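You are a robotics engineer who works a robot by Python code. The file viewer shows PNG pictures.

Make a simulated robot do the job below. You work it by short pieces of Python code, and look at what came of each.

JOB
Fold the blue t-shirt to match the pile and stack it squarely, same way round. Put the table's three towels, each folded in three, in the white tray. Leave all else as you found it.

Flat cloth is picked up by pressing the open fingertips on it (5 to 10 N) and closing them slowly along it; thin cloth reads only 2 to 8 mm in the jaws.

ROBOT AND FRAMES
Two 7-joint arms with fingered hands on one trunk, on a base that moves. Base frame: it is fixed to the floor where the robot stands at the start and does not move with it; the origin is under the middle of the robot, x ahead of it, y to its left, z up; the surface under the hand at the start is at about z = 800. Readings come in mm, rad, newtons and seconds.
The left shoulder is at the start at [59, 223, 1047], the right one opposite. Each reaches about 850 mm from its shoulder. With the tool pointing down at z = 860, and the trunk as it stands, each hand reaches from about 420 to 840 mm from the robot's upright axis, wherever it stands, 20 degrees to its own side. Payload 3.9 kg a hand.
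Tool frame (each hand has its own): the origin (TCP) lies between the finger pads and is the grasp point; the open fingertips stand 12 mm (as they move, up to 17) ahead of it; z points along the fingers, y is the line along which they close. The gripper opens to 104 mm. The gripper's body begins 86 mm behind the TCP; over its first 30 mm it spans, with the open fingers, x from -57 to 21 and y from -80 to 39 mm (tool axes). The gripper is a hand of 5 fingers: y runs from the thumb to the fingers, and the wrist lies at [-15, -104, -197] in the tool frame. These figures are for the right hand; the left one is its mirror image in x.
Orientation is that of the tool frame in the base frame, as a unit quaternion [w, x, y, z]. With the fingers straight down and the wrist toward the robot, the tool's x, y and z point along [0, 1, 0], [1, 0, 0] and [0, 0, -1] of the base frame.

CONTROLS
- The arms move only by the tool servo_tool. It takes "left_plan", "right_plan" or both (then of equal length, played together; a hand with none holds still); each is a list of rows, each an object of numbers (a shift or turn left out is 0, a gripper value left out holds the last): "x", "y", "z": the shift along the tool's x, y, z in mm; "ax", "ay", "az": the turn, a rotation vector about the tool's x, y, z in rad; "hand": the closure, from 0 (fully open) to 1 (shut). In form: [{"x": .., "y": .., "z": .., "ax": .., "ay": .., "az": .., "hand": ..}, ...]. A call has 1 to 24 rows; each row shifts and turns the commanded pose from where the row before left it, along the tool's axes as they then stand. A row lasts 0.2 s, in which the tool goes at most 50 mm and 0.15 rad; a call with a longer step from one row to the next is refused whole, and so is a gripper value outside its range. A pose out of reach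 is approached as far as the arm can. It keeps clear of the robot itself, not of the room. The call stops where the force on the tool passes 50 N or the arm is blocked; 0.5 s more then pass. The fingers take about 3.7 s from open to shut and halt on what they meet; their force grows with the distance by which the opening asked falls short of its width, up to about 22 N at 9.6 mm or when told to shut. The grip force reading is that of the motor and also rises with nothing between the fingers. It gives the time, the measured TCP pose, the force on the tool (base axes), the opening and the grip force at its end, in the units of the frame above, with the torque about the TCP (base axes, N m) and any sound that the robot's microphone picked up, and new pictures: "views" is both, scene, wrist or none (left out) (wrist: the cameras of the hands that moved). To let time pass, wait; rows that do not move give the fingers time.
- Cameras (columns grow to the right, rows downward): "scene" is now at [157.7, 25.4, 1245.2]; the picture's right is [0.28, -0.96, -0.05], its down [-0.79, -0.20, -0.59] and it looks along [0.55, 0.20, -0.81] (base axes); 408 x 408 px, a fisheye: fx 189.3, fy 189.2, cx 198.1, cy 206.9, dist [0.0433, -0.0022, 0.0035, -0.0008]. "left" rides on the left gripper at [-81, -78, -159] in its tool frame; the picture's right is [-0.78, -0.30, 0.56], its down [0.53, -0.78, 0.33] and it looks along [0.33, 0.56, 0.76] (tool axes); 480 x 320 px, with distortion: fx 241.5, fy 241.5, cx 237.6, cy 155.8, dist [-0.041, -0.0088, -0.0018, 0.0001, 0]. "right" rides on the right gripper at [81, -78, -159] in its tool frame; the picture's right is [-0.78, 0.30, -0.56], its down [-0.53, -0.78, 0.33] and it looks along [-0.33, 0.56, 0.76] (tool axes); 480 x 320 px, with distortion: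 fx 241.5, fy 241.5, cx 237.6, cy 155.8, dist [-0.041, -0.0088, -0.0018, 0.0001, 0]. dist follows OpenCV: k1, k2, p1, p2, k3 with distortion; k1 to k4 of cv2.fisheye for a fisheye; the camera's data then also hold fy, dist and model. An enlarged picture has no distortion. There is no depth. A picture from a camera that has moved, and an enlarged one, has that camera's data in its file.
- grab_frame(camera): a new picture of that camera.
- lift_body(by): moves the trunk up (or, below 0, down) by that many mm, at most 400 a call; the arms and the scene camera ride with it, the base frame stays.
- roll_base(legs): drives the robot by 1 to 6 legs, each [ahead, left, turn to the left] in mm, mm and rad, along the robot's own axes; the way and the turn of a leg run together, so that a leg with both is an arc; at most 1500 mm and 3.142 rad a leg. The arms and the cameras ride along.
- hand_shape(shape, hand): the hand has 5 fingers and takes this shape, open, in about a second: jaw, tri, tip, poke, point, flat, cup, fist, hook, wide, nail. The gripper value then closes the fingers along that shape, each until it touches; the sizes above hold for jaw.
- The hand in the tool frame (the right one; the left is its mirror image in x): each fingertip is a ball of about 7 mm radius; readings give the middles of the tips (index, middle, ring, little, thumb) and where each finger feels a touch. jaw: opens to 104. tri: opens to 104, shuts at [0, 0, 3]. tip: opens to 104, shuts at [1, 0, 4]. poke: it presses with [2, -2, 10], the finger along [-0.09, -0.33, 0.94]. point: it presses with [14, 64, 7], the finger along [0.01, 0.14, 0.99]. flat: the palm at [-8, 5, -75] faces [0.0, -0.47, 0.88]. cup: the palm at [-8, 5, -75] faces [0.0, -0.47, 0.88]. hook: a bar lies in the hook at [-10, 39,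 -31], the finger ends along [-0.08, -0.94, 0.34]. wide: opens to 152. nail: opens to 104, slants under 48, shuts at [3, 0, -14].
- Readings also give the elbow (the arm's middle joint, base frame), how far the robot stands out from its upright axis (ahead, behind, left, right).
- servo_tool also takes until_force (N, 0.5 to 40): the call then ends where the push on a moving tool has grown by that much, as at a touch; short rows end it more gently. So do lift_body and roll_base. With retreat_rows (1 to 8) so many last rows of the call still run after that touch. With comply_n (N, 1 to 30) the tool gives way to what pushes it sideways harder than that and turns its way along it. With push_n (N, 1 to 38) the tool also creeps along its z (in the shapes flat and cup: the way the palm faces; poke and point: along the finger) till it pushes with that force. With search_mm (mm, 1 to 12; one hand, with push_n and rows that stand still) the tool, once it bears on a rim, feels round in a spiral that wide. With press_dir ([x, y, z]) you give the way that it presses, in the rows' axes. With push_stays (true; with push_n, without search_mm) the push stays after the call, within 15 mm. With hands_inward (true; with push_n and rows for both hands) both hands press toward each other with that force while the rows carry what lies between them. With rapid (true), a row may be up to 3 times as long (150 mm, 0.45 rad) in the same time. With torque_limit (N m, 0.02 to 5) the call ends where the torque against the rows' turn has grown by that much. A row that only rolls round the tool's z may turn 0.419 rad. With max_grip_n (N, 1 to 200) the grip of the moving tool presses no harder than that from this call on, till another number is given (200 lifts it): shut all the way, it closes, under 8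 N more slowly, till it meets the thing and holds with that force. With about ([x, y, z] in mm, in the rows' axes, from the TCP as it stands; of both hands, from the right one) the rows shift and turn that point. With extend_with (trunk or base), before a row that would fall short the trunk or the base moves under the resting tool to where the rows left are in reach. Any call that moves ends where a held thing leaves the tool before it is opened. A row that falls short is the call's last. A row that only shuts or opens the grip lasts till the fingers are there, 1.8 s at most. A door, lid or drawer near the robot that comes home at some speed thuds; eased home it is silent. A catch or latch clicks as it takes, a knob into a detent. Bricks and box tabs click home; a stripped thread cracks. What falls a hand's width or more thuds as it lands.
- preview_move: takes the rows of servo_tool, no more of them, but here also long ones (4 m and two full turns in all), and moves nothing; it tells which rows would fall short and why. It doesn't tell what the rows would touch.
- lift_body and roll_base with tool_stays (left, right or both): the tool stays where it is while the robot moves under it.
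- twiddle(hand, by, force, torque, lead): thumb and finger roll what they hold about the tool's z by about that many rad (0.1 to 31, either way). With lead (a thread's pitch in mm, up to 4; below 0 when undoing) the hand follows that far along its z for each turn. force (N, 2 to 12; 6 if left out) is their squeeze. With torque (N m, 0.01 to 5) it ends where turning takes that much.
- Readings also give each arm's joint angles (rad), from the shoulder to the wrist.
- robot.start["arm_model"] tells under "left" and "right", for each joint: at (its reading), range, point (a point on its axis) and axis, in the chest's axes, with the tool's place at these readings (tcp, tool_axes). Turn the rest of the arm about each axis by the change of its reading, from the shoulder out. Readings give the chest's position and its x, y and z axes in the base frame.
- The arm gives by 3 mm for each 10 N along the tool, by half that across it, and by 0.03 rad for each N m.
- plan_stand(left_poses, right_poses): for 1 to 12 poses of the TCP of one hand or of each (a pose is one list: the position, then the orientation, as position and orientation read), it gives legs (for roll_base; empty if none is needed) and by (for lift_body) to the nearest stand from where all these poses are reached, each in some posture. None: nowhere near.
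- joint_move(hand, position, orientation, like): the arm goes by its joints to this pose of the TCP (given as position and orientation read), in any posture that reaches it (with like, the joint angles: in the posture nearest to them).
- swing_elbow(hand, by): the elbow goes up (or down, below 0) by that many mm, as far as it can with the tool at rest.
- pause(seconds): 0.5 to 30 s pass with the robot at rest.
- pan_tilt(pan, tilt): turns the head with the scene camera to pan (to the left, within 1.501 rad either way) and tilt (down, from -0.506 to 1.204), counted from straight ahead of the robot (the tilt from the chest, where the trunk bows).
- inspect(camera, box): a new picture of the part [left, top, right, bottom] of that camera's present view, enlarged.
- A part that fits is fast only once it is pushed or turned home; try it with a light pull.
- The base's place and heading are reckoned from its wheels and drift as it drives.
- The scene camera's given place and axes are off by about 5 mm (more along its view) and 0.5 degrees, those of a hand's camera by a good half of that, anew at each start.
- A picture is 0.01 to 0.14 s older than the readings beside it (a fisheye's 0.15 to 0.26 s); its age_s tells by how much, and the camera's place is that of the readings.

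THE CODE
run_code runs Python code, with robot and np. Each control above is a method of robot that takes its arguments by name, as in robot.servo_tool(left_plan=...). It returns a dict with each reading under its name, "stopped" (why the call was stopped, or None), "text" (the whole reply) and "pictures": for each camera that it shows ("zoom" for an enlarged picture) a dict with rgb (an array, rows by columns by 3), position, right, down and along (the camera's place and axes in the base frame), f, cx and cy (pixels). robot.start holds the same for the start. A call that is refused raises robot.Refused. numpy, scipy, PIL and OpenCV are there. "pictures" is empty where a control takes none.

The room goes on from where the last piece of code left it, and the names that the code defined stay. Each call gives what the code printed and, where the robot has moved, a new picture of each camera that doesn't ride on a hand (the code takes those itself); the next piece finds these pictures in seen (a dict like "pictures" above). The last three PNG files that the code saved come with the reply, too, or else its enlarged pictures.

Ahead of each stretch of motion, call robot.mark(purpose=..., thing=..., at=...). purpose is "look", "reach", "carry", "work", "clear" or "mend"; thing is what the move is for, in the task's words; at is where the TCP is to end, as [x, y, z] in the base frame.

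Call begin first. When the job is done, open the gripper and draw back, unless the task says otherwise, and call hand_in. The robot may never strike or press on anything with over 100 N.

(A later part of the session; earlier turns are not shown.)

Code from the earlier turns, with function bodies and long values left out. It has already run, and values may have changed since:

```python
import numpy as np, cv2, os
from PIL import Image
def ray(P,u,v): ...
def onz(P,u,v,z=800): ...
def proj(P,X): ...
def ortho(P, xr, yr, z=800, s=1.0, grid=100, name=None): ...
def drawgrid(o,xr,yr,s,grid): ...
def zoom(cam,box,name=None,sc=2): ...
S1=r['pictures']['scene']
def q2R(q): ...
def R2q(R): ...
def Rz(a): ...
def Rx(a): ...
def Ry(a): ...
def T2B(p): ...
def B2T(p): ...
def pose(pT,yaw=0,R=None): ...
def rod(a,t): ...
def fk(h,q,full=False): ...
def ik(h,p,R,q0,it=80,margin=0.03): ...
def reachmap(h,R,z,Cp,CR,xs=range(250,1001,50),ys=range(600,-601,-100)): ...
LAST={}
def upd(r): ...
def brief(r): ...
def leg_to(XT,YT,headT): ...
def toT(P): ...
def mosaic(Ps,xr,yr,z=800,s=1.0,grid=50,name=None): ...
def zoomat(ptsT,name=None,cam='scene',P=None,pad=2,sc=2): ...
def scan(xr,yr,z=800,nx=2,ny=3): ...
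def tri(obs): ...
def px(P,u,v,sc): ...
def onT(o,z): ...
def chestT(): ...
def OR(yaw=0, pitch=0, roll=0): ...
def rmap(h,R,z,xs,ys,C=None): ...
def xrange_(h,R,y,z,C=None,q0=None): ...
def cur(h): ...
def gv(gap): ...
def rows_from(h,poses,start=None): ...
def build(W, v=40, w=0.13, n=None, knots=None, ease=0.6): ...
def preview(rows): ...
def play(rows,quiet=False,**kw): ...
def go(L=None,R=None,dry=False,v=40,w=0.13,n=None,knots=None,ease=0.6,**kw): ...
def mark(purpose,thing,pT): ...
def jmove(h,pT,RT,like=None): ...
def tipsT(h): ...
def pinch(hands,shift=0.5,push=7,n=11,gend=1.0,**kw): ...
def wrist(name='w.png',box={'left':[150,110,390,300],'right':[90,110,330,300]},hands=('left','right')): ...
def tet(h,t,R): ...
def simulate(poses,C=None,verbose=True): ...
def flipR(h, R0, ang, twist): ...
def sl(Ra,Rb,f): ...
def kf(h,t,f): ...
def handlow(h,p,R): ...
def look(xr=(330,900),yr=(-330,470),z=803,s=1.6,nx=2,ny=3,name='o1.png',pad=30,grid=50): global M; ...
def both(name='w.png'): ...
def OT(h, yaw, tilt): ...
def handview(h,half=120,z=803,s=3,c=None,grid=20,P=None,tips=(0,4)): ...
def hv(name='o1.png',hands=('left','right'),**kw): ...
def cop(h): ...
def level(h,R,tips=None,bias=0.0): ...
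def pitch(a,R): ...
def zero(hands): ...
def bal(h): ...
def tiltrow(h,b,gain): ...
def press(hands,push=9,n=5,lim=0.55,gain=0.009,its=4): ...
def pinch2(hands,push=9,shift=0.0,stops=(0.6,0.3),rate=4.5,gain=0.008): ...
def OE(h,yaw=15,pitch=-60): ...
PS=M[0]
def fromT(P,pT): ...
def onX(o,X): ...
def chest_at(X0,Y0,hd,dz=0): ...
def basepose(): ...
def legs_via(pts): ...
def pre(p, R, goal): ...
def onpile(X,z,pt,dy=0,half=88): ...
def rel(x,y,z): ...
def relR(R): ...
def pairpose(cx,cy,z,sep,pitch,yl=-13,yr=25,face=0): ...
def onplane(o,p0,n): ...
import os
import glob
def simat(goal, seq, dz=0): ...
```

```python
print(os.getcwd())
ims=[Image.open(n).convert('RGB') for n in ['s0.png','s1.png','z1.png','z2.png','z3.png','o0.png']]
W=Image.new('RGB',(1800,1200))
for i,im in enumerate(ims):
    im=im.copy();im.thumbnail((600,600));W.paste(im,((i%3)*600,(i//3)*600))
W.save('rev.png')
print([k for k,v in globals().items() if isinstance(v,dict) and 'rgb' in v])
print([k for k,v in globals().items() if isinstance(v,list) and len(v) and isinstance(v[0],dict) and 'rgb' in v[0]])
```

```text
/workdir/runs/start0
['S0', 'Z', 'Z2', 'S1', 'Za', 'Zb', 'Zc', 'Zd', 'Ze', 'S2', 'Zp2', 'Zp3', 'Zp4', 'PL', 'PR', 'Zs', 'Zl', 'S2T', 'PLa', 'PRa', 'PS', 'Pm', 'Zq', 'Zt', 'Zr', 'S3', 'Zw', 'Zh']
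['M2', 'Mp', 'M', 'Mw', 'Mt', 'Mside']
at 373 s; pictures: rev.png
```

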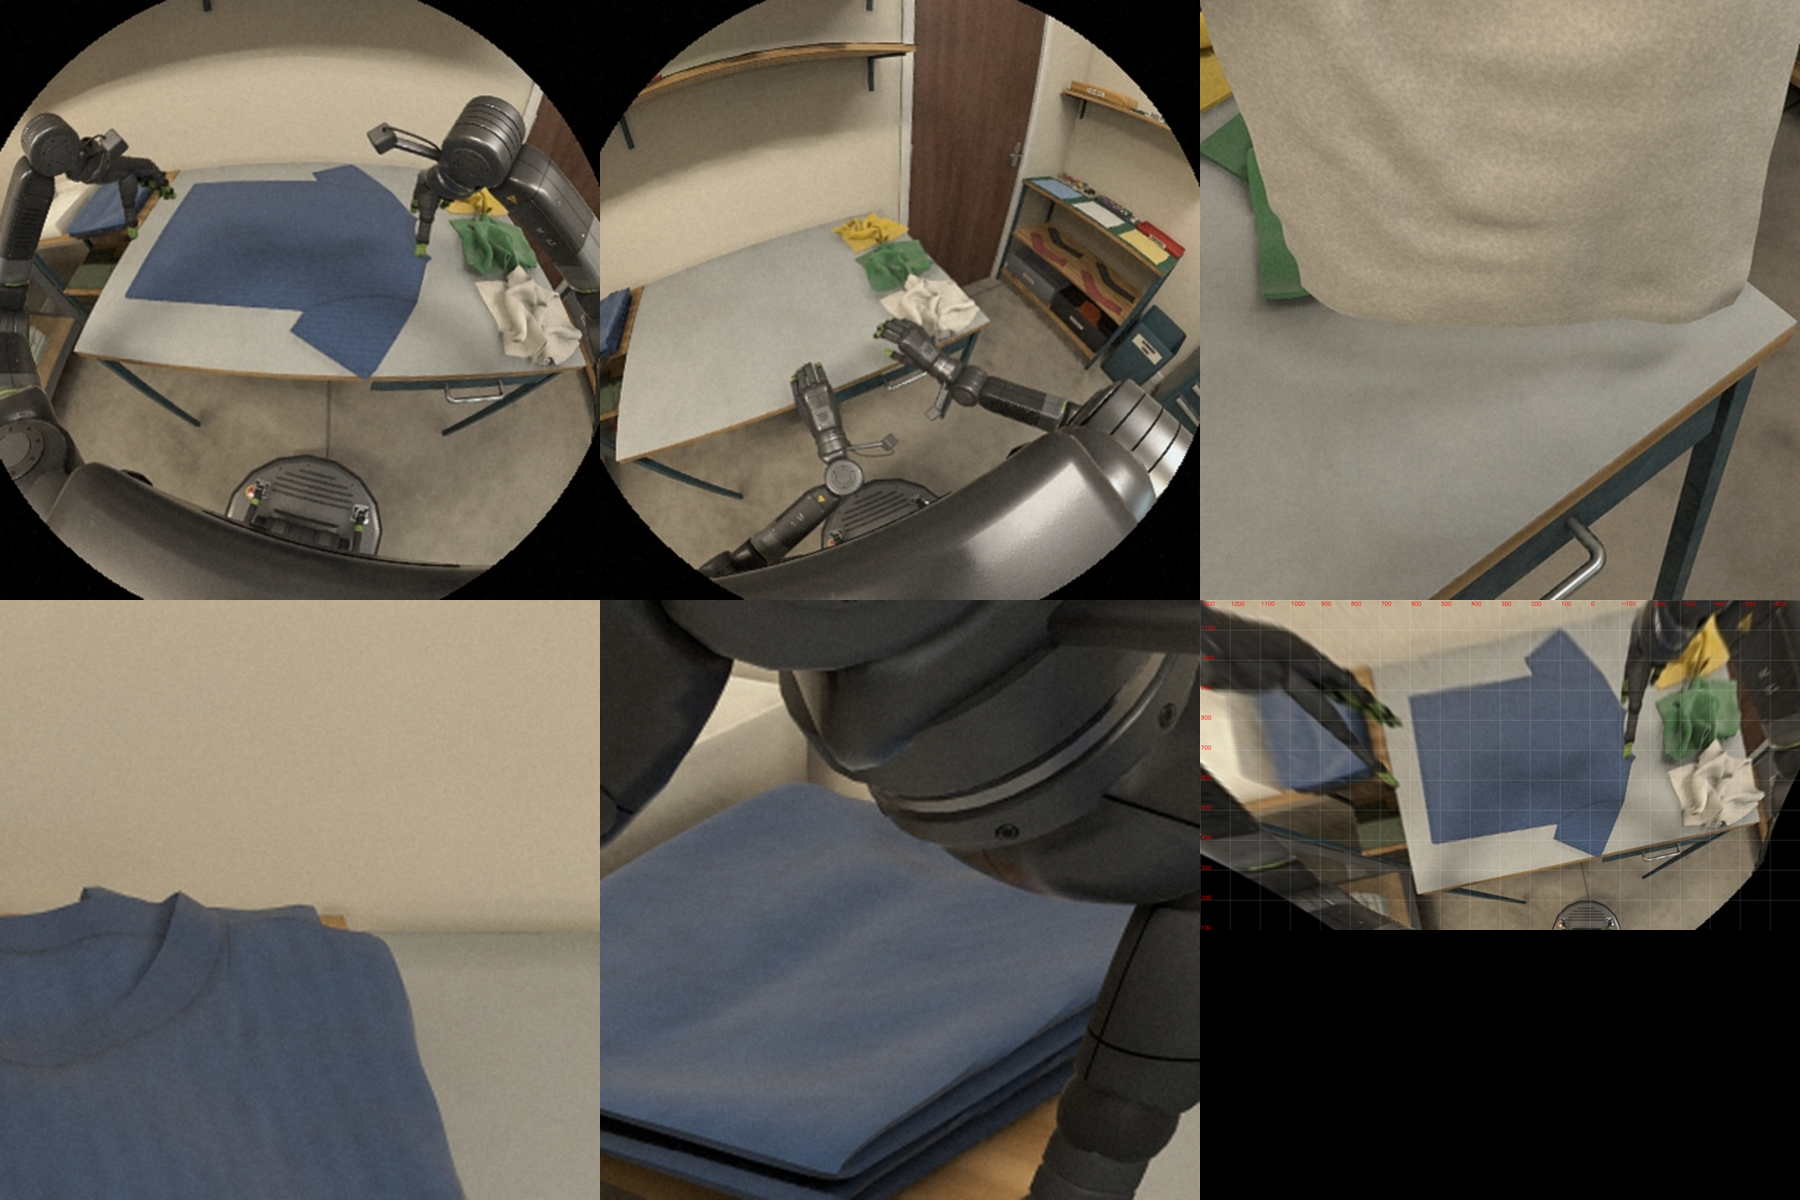

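```python
names=['S1','S2','S3','Zw','Zt','Zr','PS','Zq','Zs','Zl','Za','Zb']
W=Image.new('RGB',(2000,1500))
from PIL import ImageDraw
for i,n in enumerate(names):
    im=Image.fromarray(globals()[n]['rgb']);s_=500/max(im.size);im=im.resize((int(im.width*s_),int(im.height*s_)),Image.LANCZOS);ImageDraw.Draw(im).text((5,5),n,fill=(255,0,0));W.paste(im,((i%4)*500,(i//4)*500))
    print(n,np.round(B2T(globals()[n]['position'])))
W.save('rev.png')
```

```text
S1 [ 133.   59. 1268.]
S2 [ -24.  132. 1421.]
S3 [  17. -133. 1418.]
Zw [ 119. -157. 1410.]
Zt [ 364.  845. 1422.]
Zr [  52.  826. 1422.]
PS [ -21.  303. 1423.]
Zq [ 364.  845. 1422.]
Zs [ 284.  130. 1421.]
Zl [429. 544. 982.]
Za [ 365.  845. 1421.]
Zb [ 365.  845. 1421.]
at 373 s; pictures: rev.png
```

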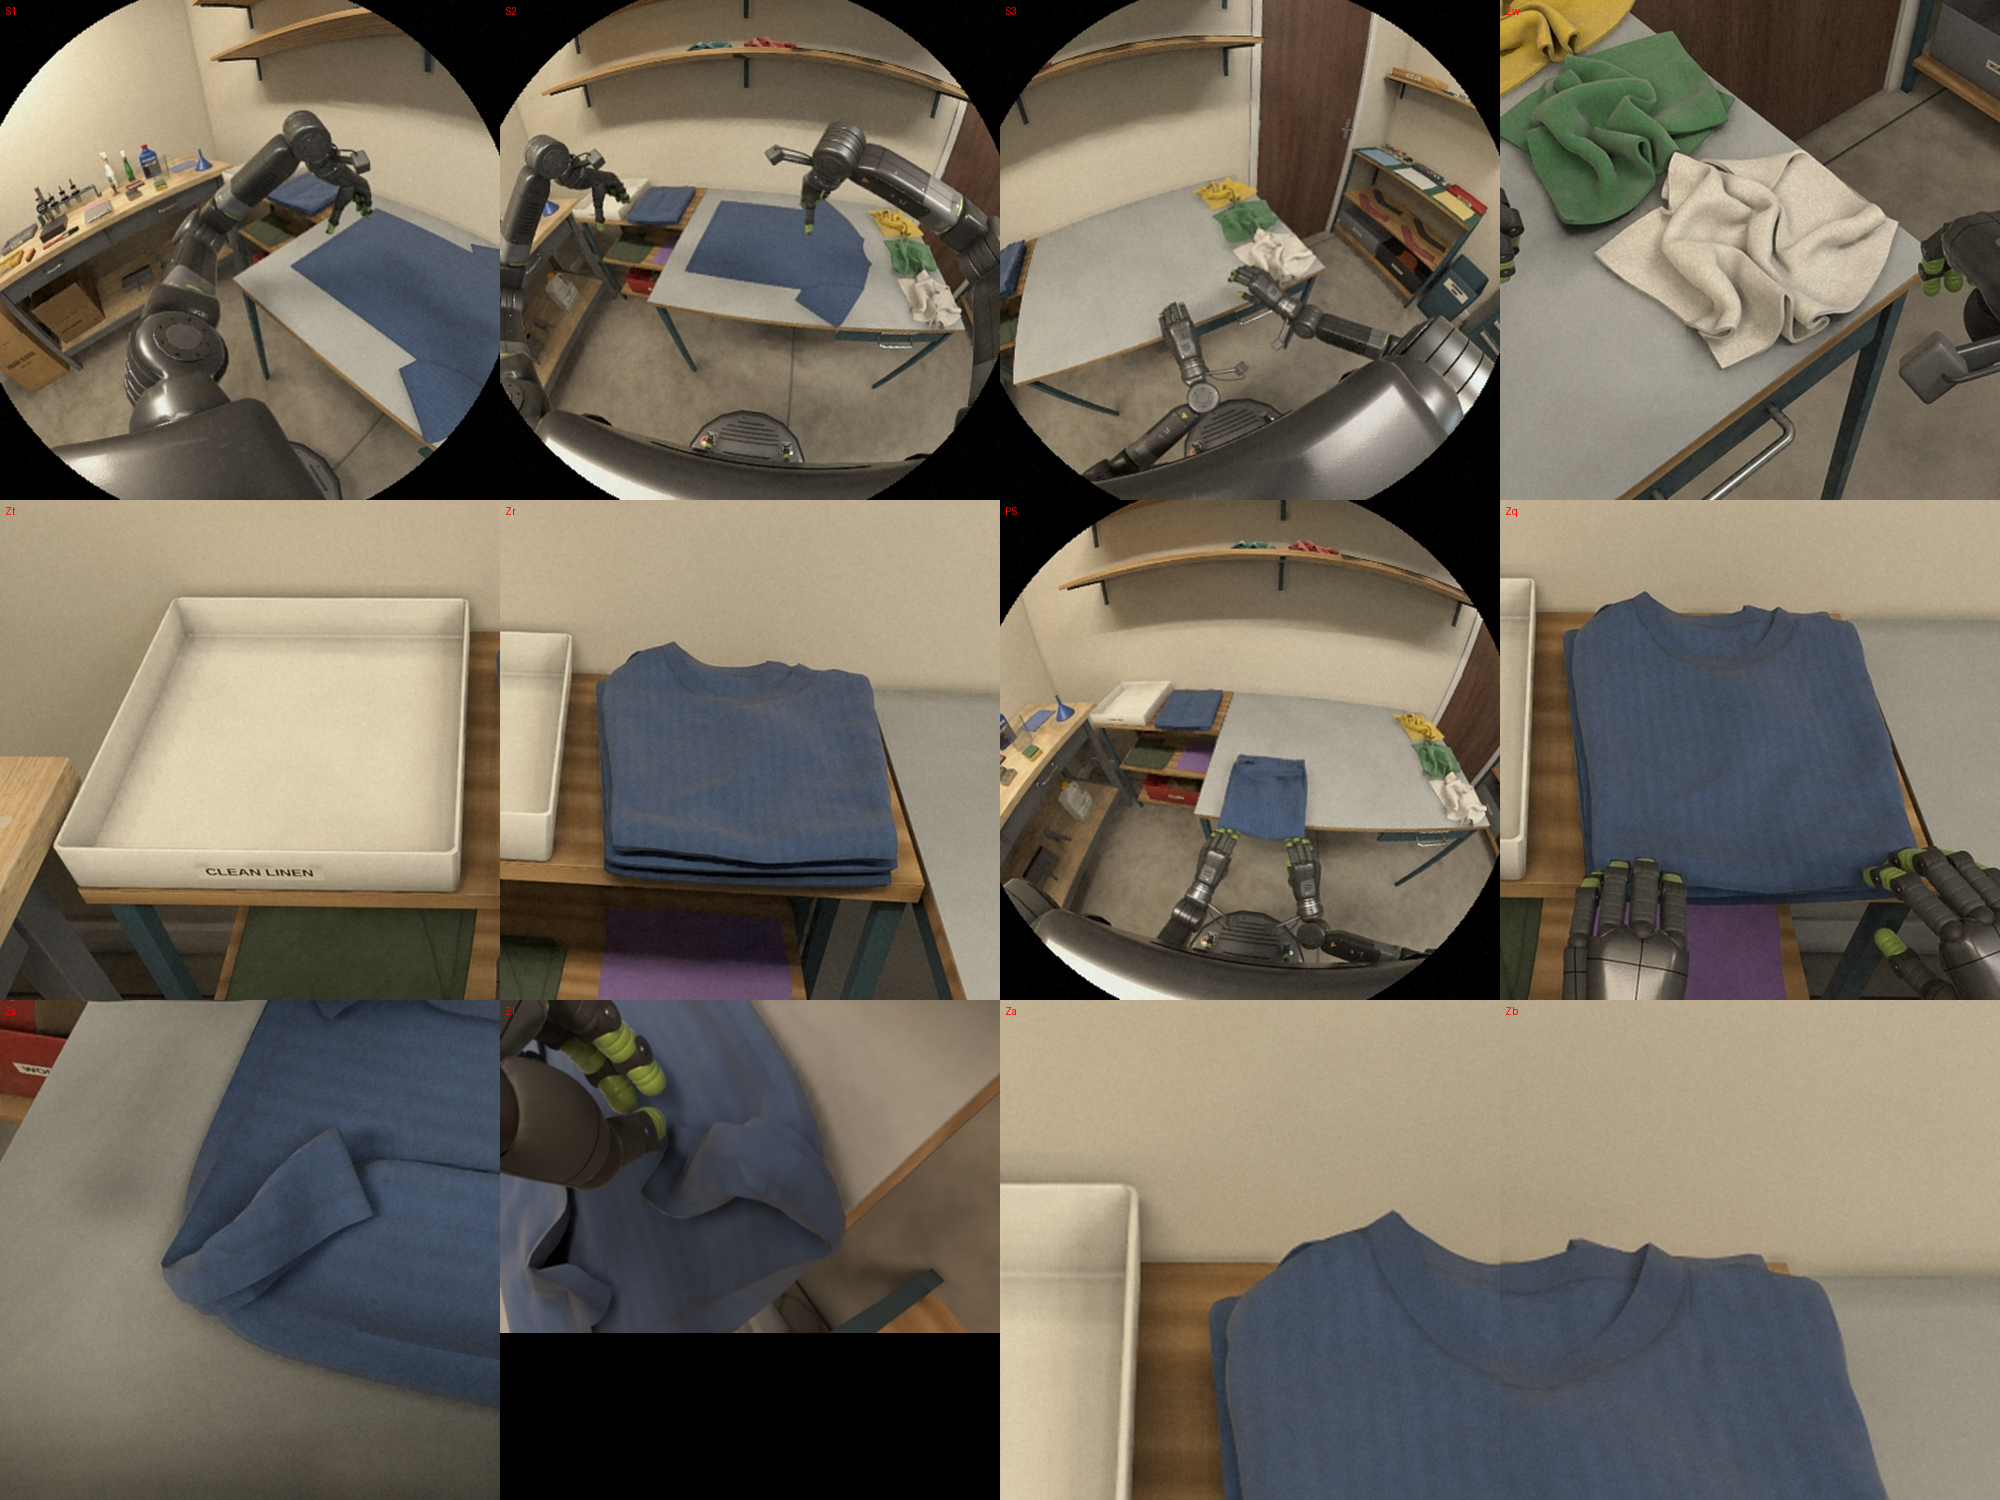

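```python
def crop(P,box,sc):
    im=Image.fromarray(P['rgb']).crop(box);return im.resize((im.width*sc,im.height*sc),Image.LANCZOS)
W=Image.new('RGB',(1900,900))
W.paste(crop(S1,(10,90,200,240),6),(0,0));W.paste(crop(PS,(0,130,120,280),6),(1150,0));W.save('rev.png')
```

```text
at 373 s; pictures: rev.png
```

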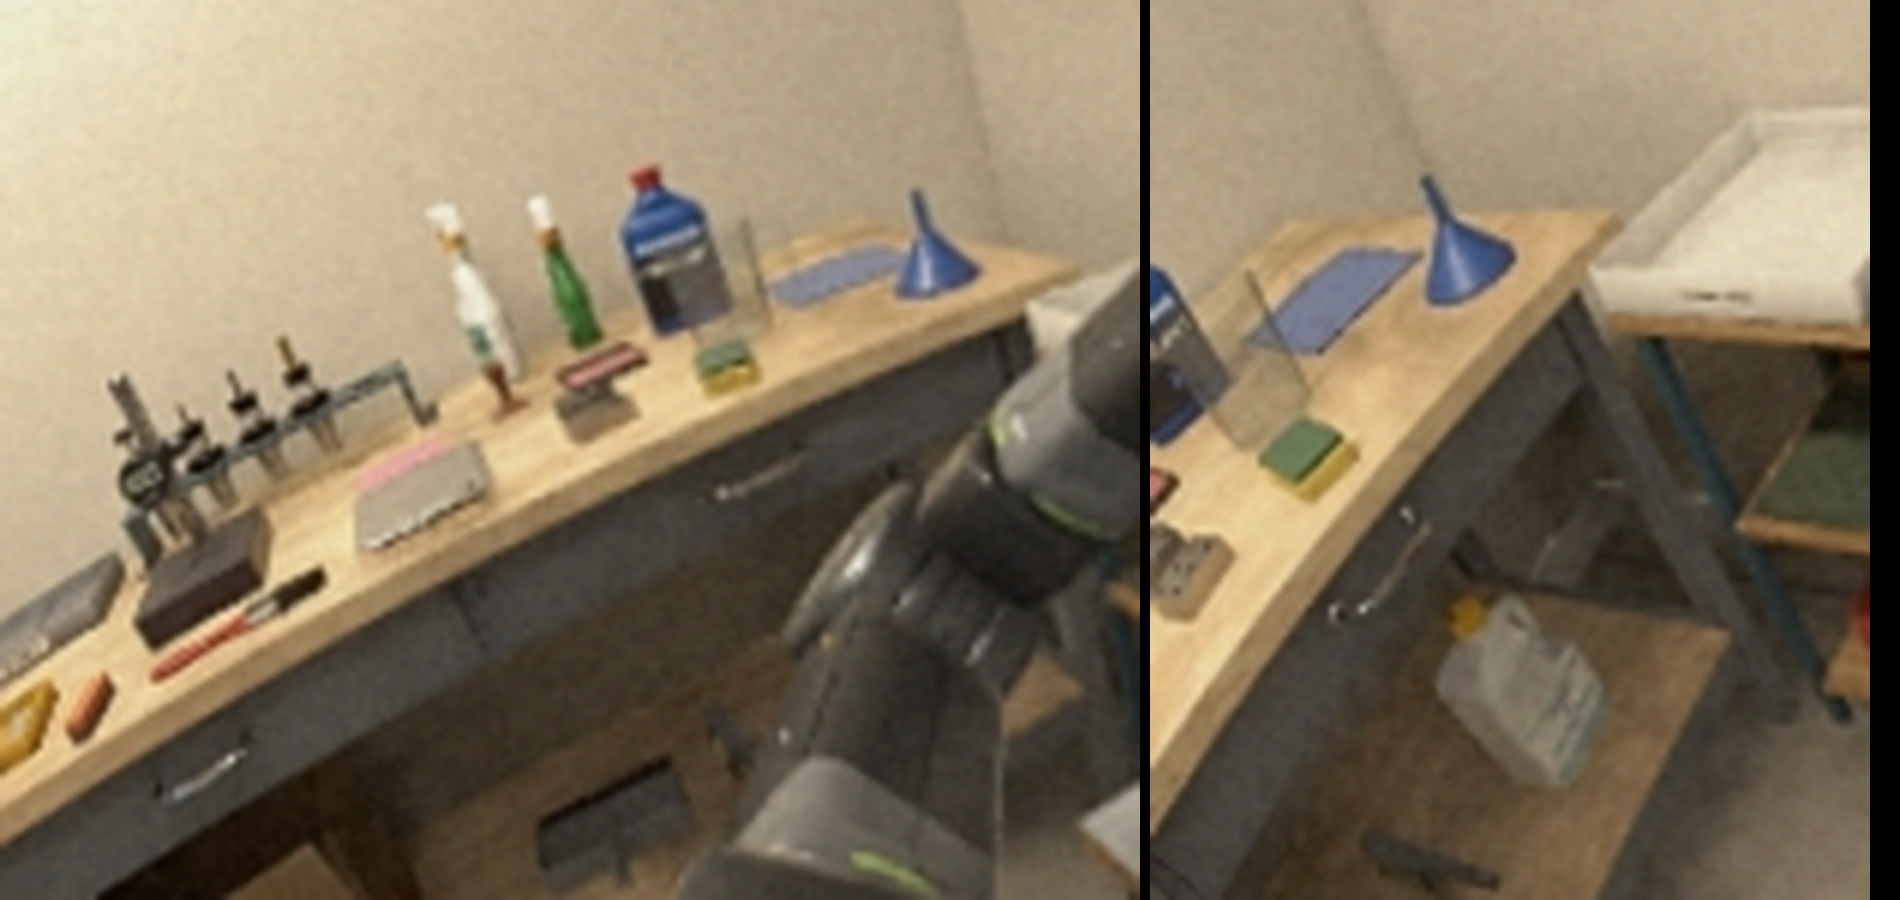

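```python
def a1(u,v): return (S1,10+(u+.5)/6-.5,90+(v+.5)/6-.5)
def a2(u,v): return (PS,(u-1150+.5)/6-.5,130+(v+.5)/6-.5)
print('funnel tip',tri([a1(916,192),a2(1427,177)]))
print('funnel base',tri([a1(938,277),a2(1470,272)]))
print('sponge',tri([a1(723,357),a2(1302,448)]))
print('glass base',tri([a1(728,325),a2(1265,410)]))
print('glass rim right',tri([a1(748,212),a2(1248,270)]))
print('bench corner',tri([a1(1080,268),a2(1620,215)]))
for n,b,t in [('blue',(695,322),(646,168)),('green',(585,342),(538,197)),('white',(505,372),(442,207)),('glass',(728,325),(712,215)),('gauge',(190,560),(118,378)),('funnel',(938,277),(916,192))]:
    pb=onplane(a1(*b),[0,0,880],np.array([0,0,1.]));pt=onplane(a1(*t),pb,np.array([0,1.,0]));print(n,np.round(pb),np.round(pt))
```

```text
funnel tip (array([ 711.6, 1363.1,  999.4]), [1.5, 1.5])
funnel base (array([ 707.6, 1356.7,  885.2]), [5.5, 5.5])
sponge (array([ 407.9, 1312.2,  906.3]), [3.7, 3.7])
glass base (array([ 453.2, 1440. ,  903.6]), [6.4, 6.4])
glass rim right (array([ 519.5, 1440.4, 1026.9]), [7.4, 7.4])
bench corner (array([ 840.2, 1234.7,  870.5]), [5.0, 5.0])
blue [ 460. 1633.  880.] [ 462. 1633. 1105.]
green [ 325. 1791.  880.] [ 333. 1791. 1106.]
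white [ 201. 1829.  880.] [ 204. 1829. 1143.]
glass [ 483. 1547.  880.] [ 508. 1547. 1027.]
gauge [-310. 1690.  880.] [-278. 1690. 1140.]
funnel [ 725. 1388.  880.] [ 724. 1388.  995.]
at 373 s; pictures: none, as the robot has not moved
```

```python
H=('left','right')
(pL,RL),(pR,RR)=pairpose(685,-24,821,200,0,-11,14)
RL=level('left',RL);RR=level('right',RR)
mark('reach','white towel',(pL+pR)/2)
go(L=[(pL+[0,0,22],RL,gv(46)),(pL,RL,None)],R=[(pR+[0,0,22],RR,gv(46)),(pR,RR,None)],v=22)
zero(H)
hv(half=170,s=2.2)
```

```text
t=373.9 stopped=None
 left T[685.   75.5 821.1] F[0.1, 0.1, -0.2] gap 44.8 grip 0.1
 right T[ 684.9 -124.4  820.8] F[-0.7, 0.1, 0.1] gap 43.7 grip 0.1
   left joints allow a turn about the tool's z of: [0.524, -1.745]
   right joints allow a turn about the tool's z of: [1.92, -1.571]
at 374 s; pictures: scene, o1.png
```

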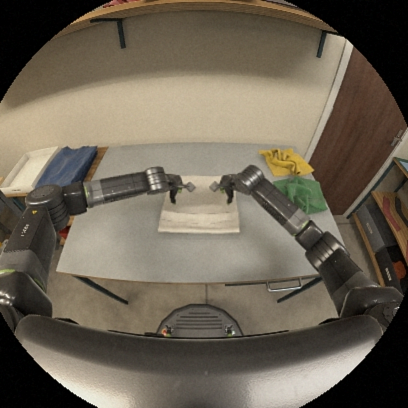

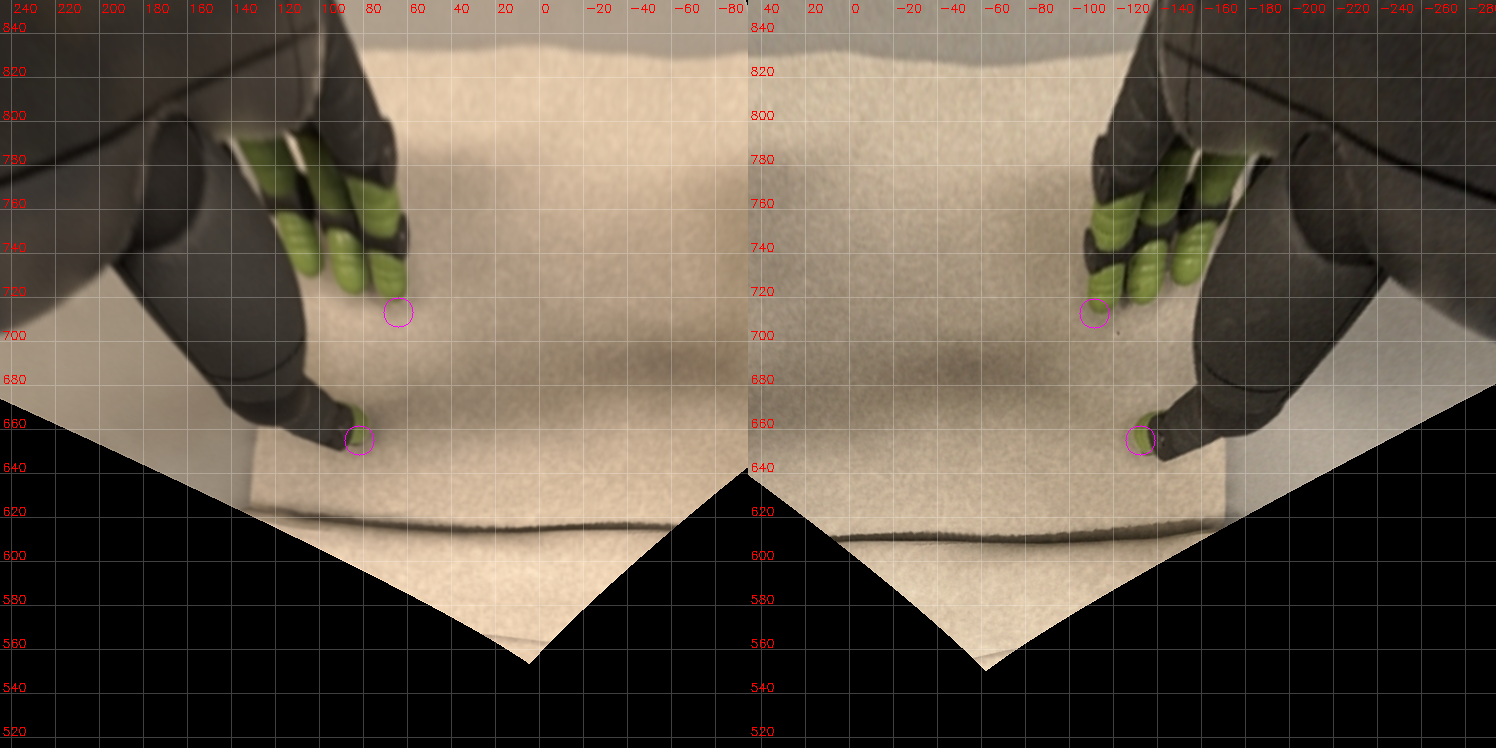

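```python
mark('work','white towel',(685,-24,813))
press(H,push=8.5)
r=pinch2(H,push=8,stops=(0.5,),shift=0.3);brief(r)
both()
look(xr=(450,880),yr=(-240,200),z=803,s=1.8,nx=2,ny=2)
```

```text
balance {'left': [-0.61, 9.0], 'right': [-1.05, 7.8]} {'left': 814.1, 'right': 814.3}
balance {'left': [-0.12, 6.8], 'right': [0.13, 7.4]} {'left': 814.4, 'right': 814.2}
  {'left': (20.9, 0.4, [0.1, 9.5]), 'right': (20.5, 1.2, [0.48, 8.8])} None
  {'left': (6.1, 21.8, [2.01, 8.5]), 'right': (9.5, 22.2, [0.63, 9.0])} None
t=380.5 stopped=None
 left T[697.6  71.6 813.2] F[-1.9, 0.1, 8.3] gap 6.1 grip 21.8
 right T[ 697.4 -120.1  813. ] F[-2.6, -0.6, 9.1] gap 9.5 grip 22.2
   left joints allow a turn about the tool's z of: [0.349, -1.571]
   right joints allow a turn about the tool's z of: [1.745, -1.396]
at 381 s; pictures: scene, w.png, o1.png
```

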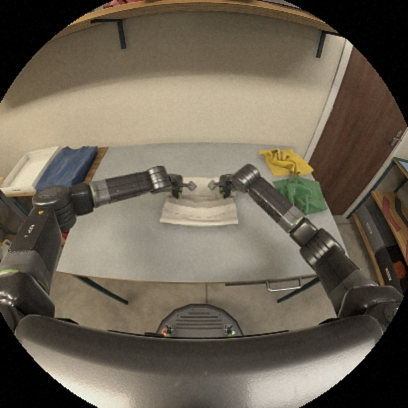

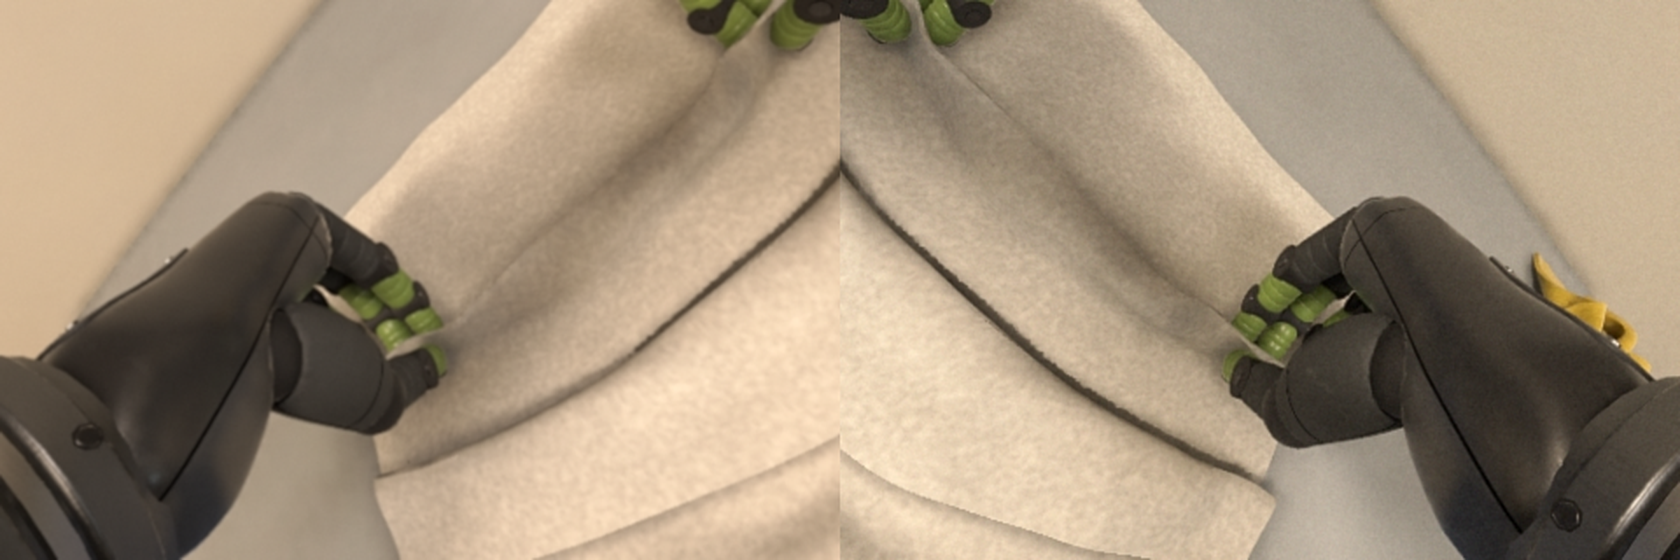

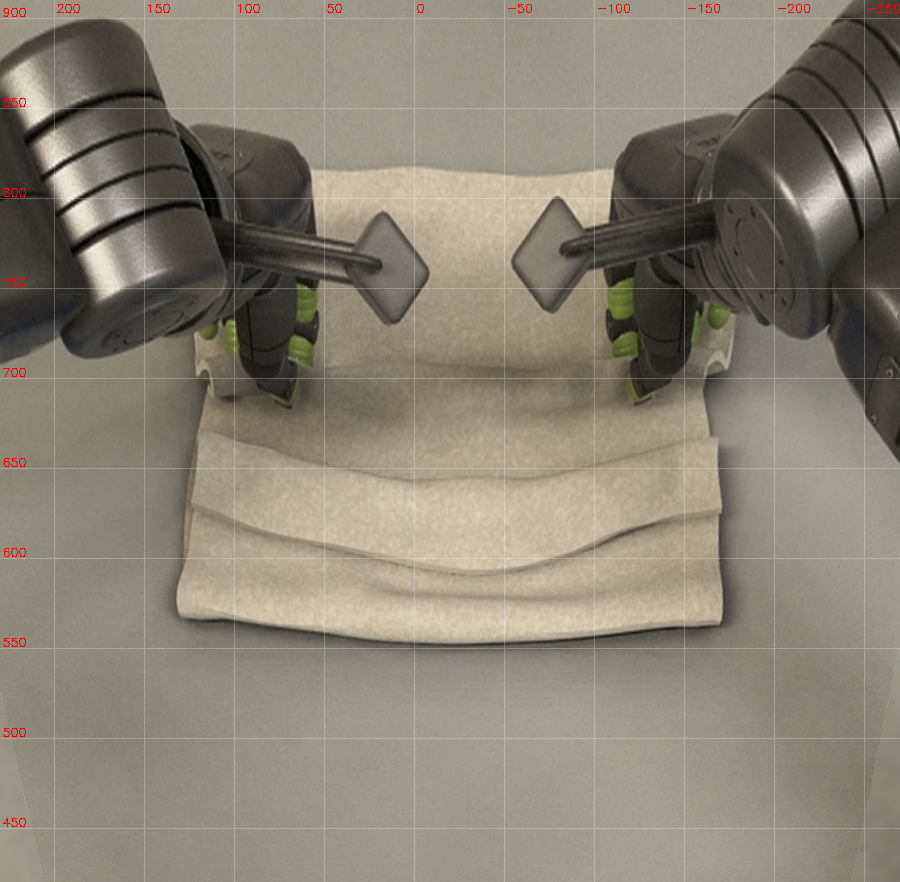

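```python
mark('carry','white towel',(660,-24,1190))
seq=[pairpose(697,-24,850,195,0,-11,14),pairpose(690,-24,1000,198,-3,-11,14),pairpose(660,-24,1190,198,-10,-11,14)]
go(L=[(s[0][0],s[0][1],None) for s in seq],R=[(s[1][0],s[1][1],None) for s in seq],v=30)
both()
Zh=zoomat([[650,160,1200],[650,-210,1200],[650,160,820],[650,-210,820]],'z1.png',sc=2)
```

```text
t=383.9 stopped=None
 left T[ 661.7   75.3 1185.2] F[-0.1, -1.1, -0.8] gap 1.5 grip 21.9
 right T[ 662.4 -122.9 1184.1] F[-0.6, 0.7, -0.6] gap 4.6 grip 22.0
   left joints allow a turn about the tool's z of: [2.094, -2.269]
   right joints allow a turn about the tool's z of: [2.269, -2.094]
at 387 s; pictures: scene, w.png, z1.png
```

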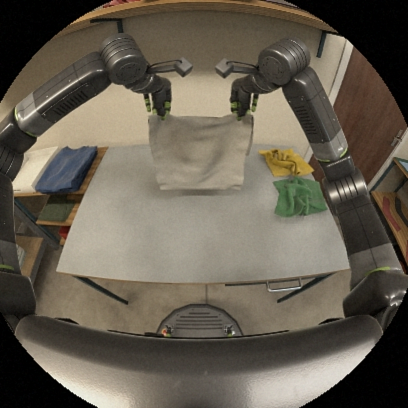

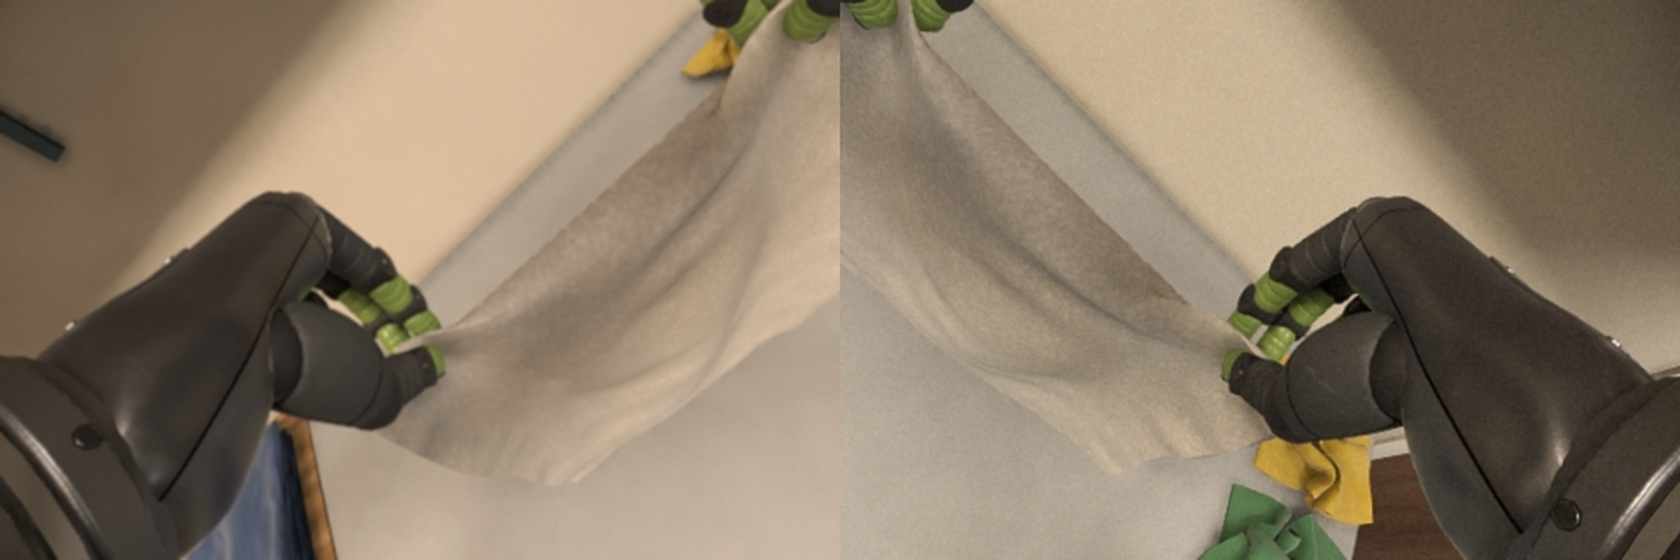

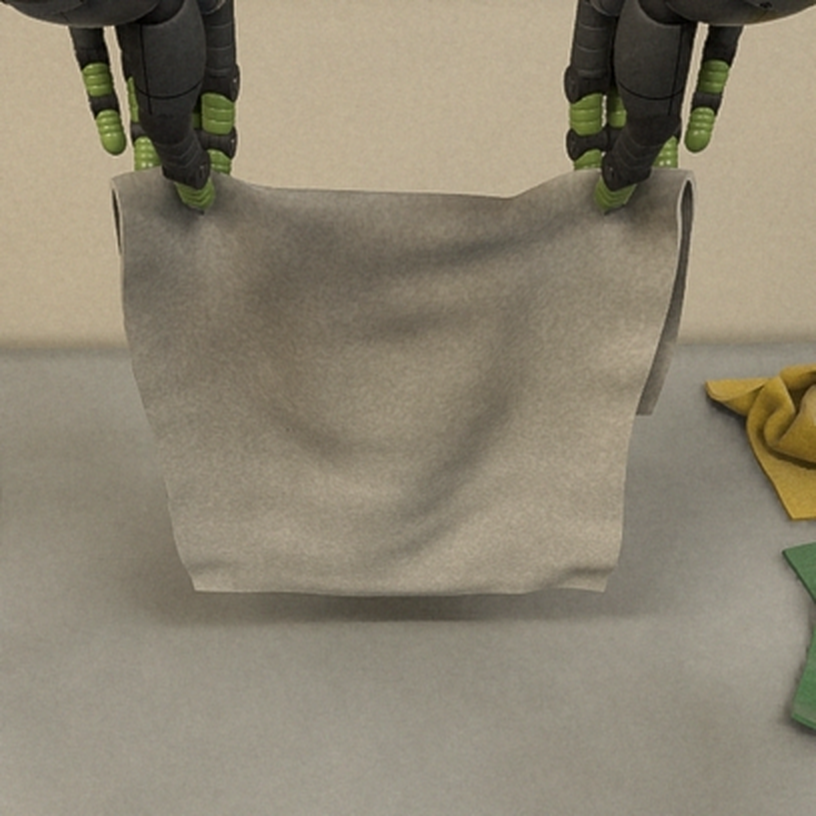

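```python
PL=robot.grab_frame(camera='left')['pictures']['left'];PR=robot.grab_frame(camera='right')['pictures']['right']
sc=840/480
print('bottom left',tri([px(Zh,193,590,2),px(PL,570,483,sc)]))
print('bottom right',tri([px(Zh,606,591,2),px(PR,1120-840,474,sc)]))
for n,uv in dict(BL=(193,590),BM=(400,596),BR=(606,591),flapR=(653,414),topL=(115,178),topR=(692,172),topM=(400,193)).items():
    print(n,onX(px(Zh,*uv,2),660),onX(px(Zh,*uv,2),675))
print(cur('left')[0],cur('right')[0])
```

```text
bottom left (array([664.7, 129.3, 889.1]), [0.5, 0.5])
bottom right (array([ 690.7, -190.1,  866.4]), [6.8, 6.8])
BL [660. 127. 894.] [675. 132. 878.]
BM [660. -24. 890.] [675. -24. 874.]
BR [ 660. -174.  898.] [ 675. -178.  882.]
flapR [ 660. -173. 1053.] [ 675. -178. 1042.]
topL [ 660.  118. 1188.] [ 675.  122. 1181.]
topR [ 660. -161. 1193.] [ 675. -165. 1186.]
topM [ 660.  -21. 1182.] [ 675.  -21. 1175.]
[ 661.74117794   75.2636926  1185.2       ] [ 662.38692969 -122.92882241 1184.1       ]
at 387 s; pictures: none, as the robot has not moved
```

```python
mark('carry','white towel',(525,915,1185))
r=brief(robot.roll_base(legs=legs_via([(-10,300,3),(-30,865,5)])))
print(basepose())
look(xr=(300,1130),yr=(440,1400),z=803,s=1.1,nx=2,ny=3)
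```

```text
t=393.0 stopped=None
 left T[ 516.8  997.5 1185.1] F[-0.2, -0.8, -0.3] gap 1.5 grip 22.2
 right T[ 531.9  799.9 1183.8] F[-1.0, 0.8, -0.4] gap 4.2 grip 21.9
(array([-26.32221991, 862.46295615,   0.        ]), np.float64(0.08730581901267476))
at 395 s; pictures: scene, o1.png
```

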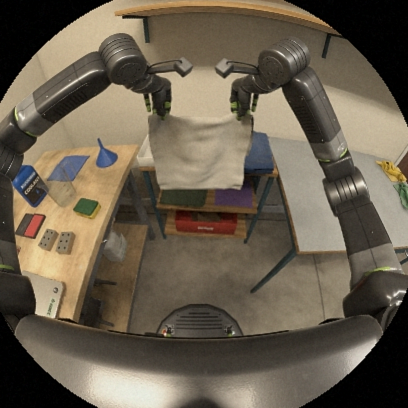

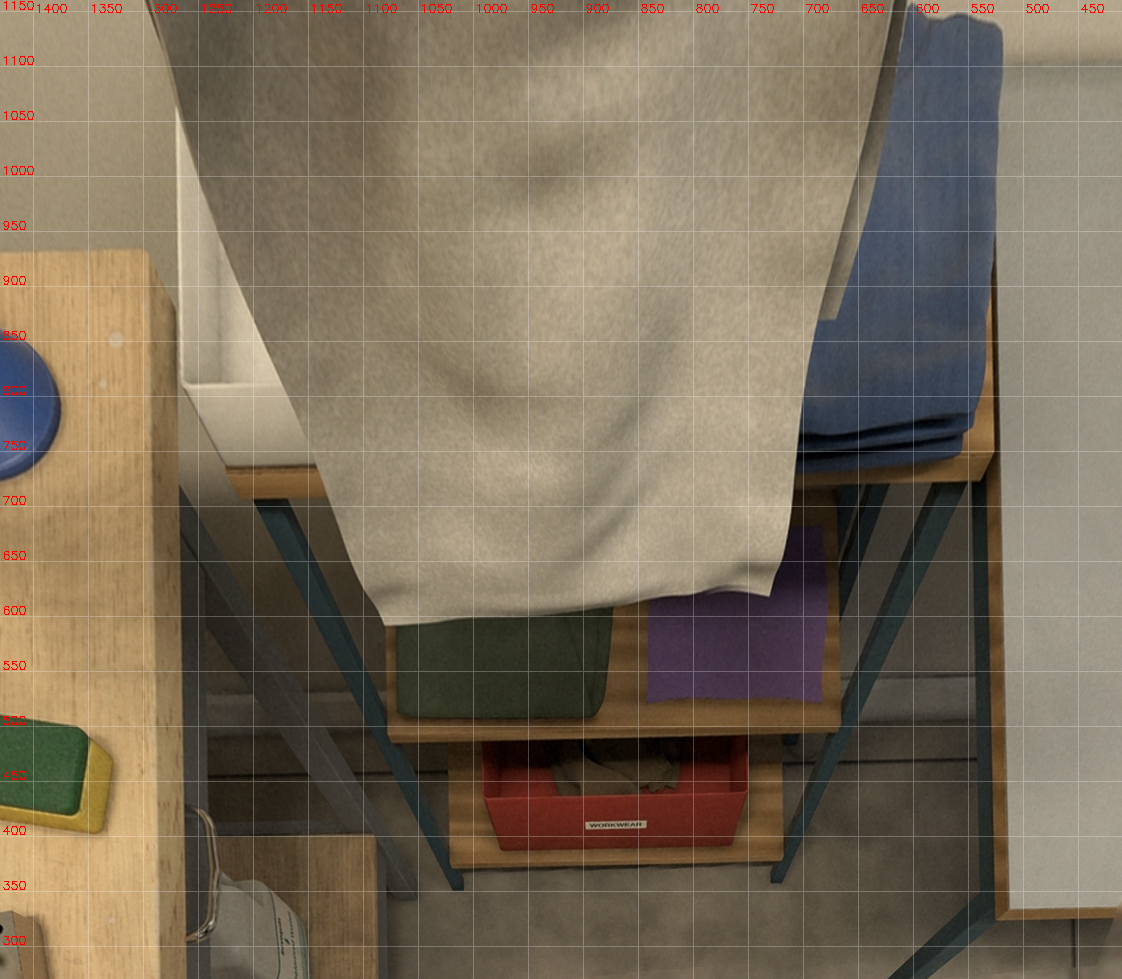

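```python
GOAL=(335,880,8)
a,b=pairpose(945,1057,1205,198,-8,-11,14,face=1)
mark('carry','white towel',(945,1057,1205))
pa,Ra=pre(*a,GOAL);pb,Rb=pre(*b,GOAL)
print(go(L=[(pa,Ra,None)],R=[(pb,Rb,None)],v=30,dry=True))
go(L=[(pa,Ra,None)],R=[(pb,Rb,None)],v=30)
print({k:LAST[k] for k in LAST if 'elbow' in k or 'stands' in k})
print('elbow L',B2T(LAST['left_elbow']))
```

```text
5 rows: every row is in reach
left fingertips at the last pose, as now bent (base frame): [[365.0, 1202.0, 1202.0], [363.0, 1217.0, 1202.0], [358.0, 1234.0, 1206.0], [359.0, 1249.0, 1218.0], [349.0, 1207.0, 1202.0]]
right fingertips at the last pose, as now bent (base frame): [[396.0, 1022.0, 1202.0], [403.0, 1004.0, 1203.0], [403.0, 987.0, 1206.0], [409.0, 975.0, 1219.0], [382.0, 1012.0, 1203.0]]
None
t=396.9 stopped=None
 left T[ 595.5 1107.4 1205. ] F[0.2, -1.0, -0.7] gap 1.5 grip 21.9
 right T[ 588.6  909.8 1204.9] F[-0.8, 0.7, -0.4] gap 4.2 grip 22.2
   left joints allow a turn about the tool's z of: [1.047, -1.745]
   right joints allow a turn about the tool's z of: [1.222, -1.396]
{'left_elbow': [-48.0, 1298.0, 1274.0], 'right_elbow': [190.0, 710.0, 1220.0], 'stands out': [690.0, 350.0, 470.0, 310.0]}
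elbow L [ 220.68460136 1280.00246356 1274.        ]
at 397 s; pictures: scene
```

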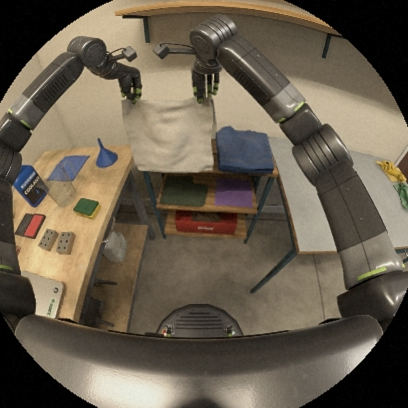

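```python
r=brief(robot.roll_base(legs=legs_via([GOAL])))
print(basepose())
Zh=zoomat([[740,1240,800],[740,860,800],[1100,1240,1000],[1100,860,1000],[945,1057,1230]],'z1.png',sc=2)
both()
look(xr=(700,1130),yr=(800,1300),z=860,s=1.8,nx=2,ny=2)
```

```text
t=402.8 stopped=None
 left T[ 947.1 1163.2 1204.7] F[0.2, -0.9, -0.5] gap 1.5 grip 22.2
 right T[ 952.1  965.7 1205.3] F[-0.6, 0.8, -0.2] gap 4.2 grip 21.9
(array([337.61870571, 876.62108665,   0.        ]), np.float64(0.14930581901267476))
at 405 s; pictures: scene, z1.png, w.png, o1.png
```

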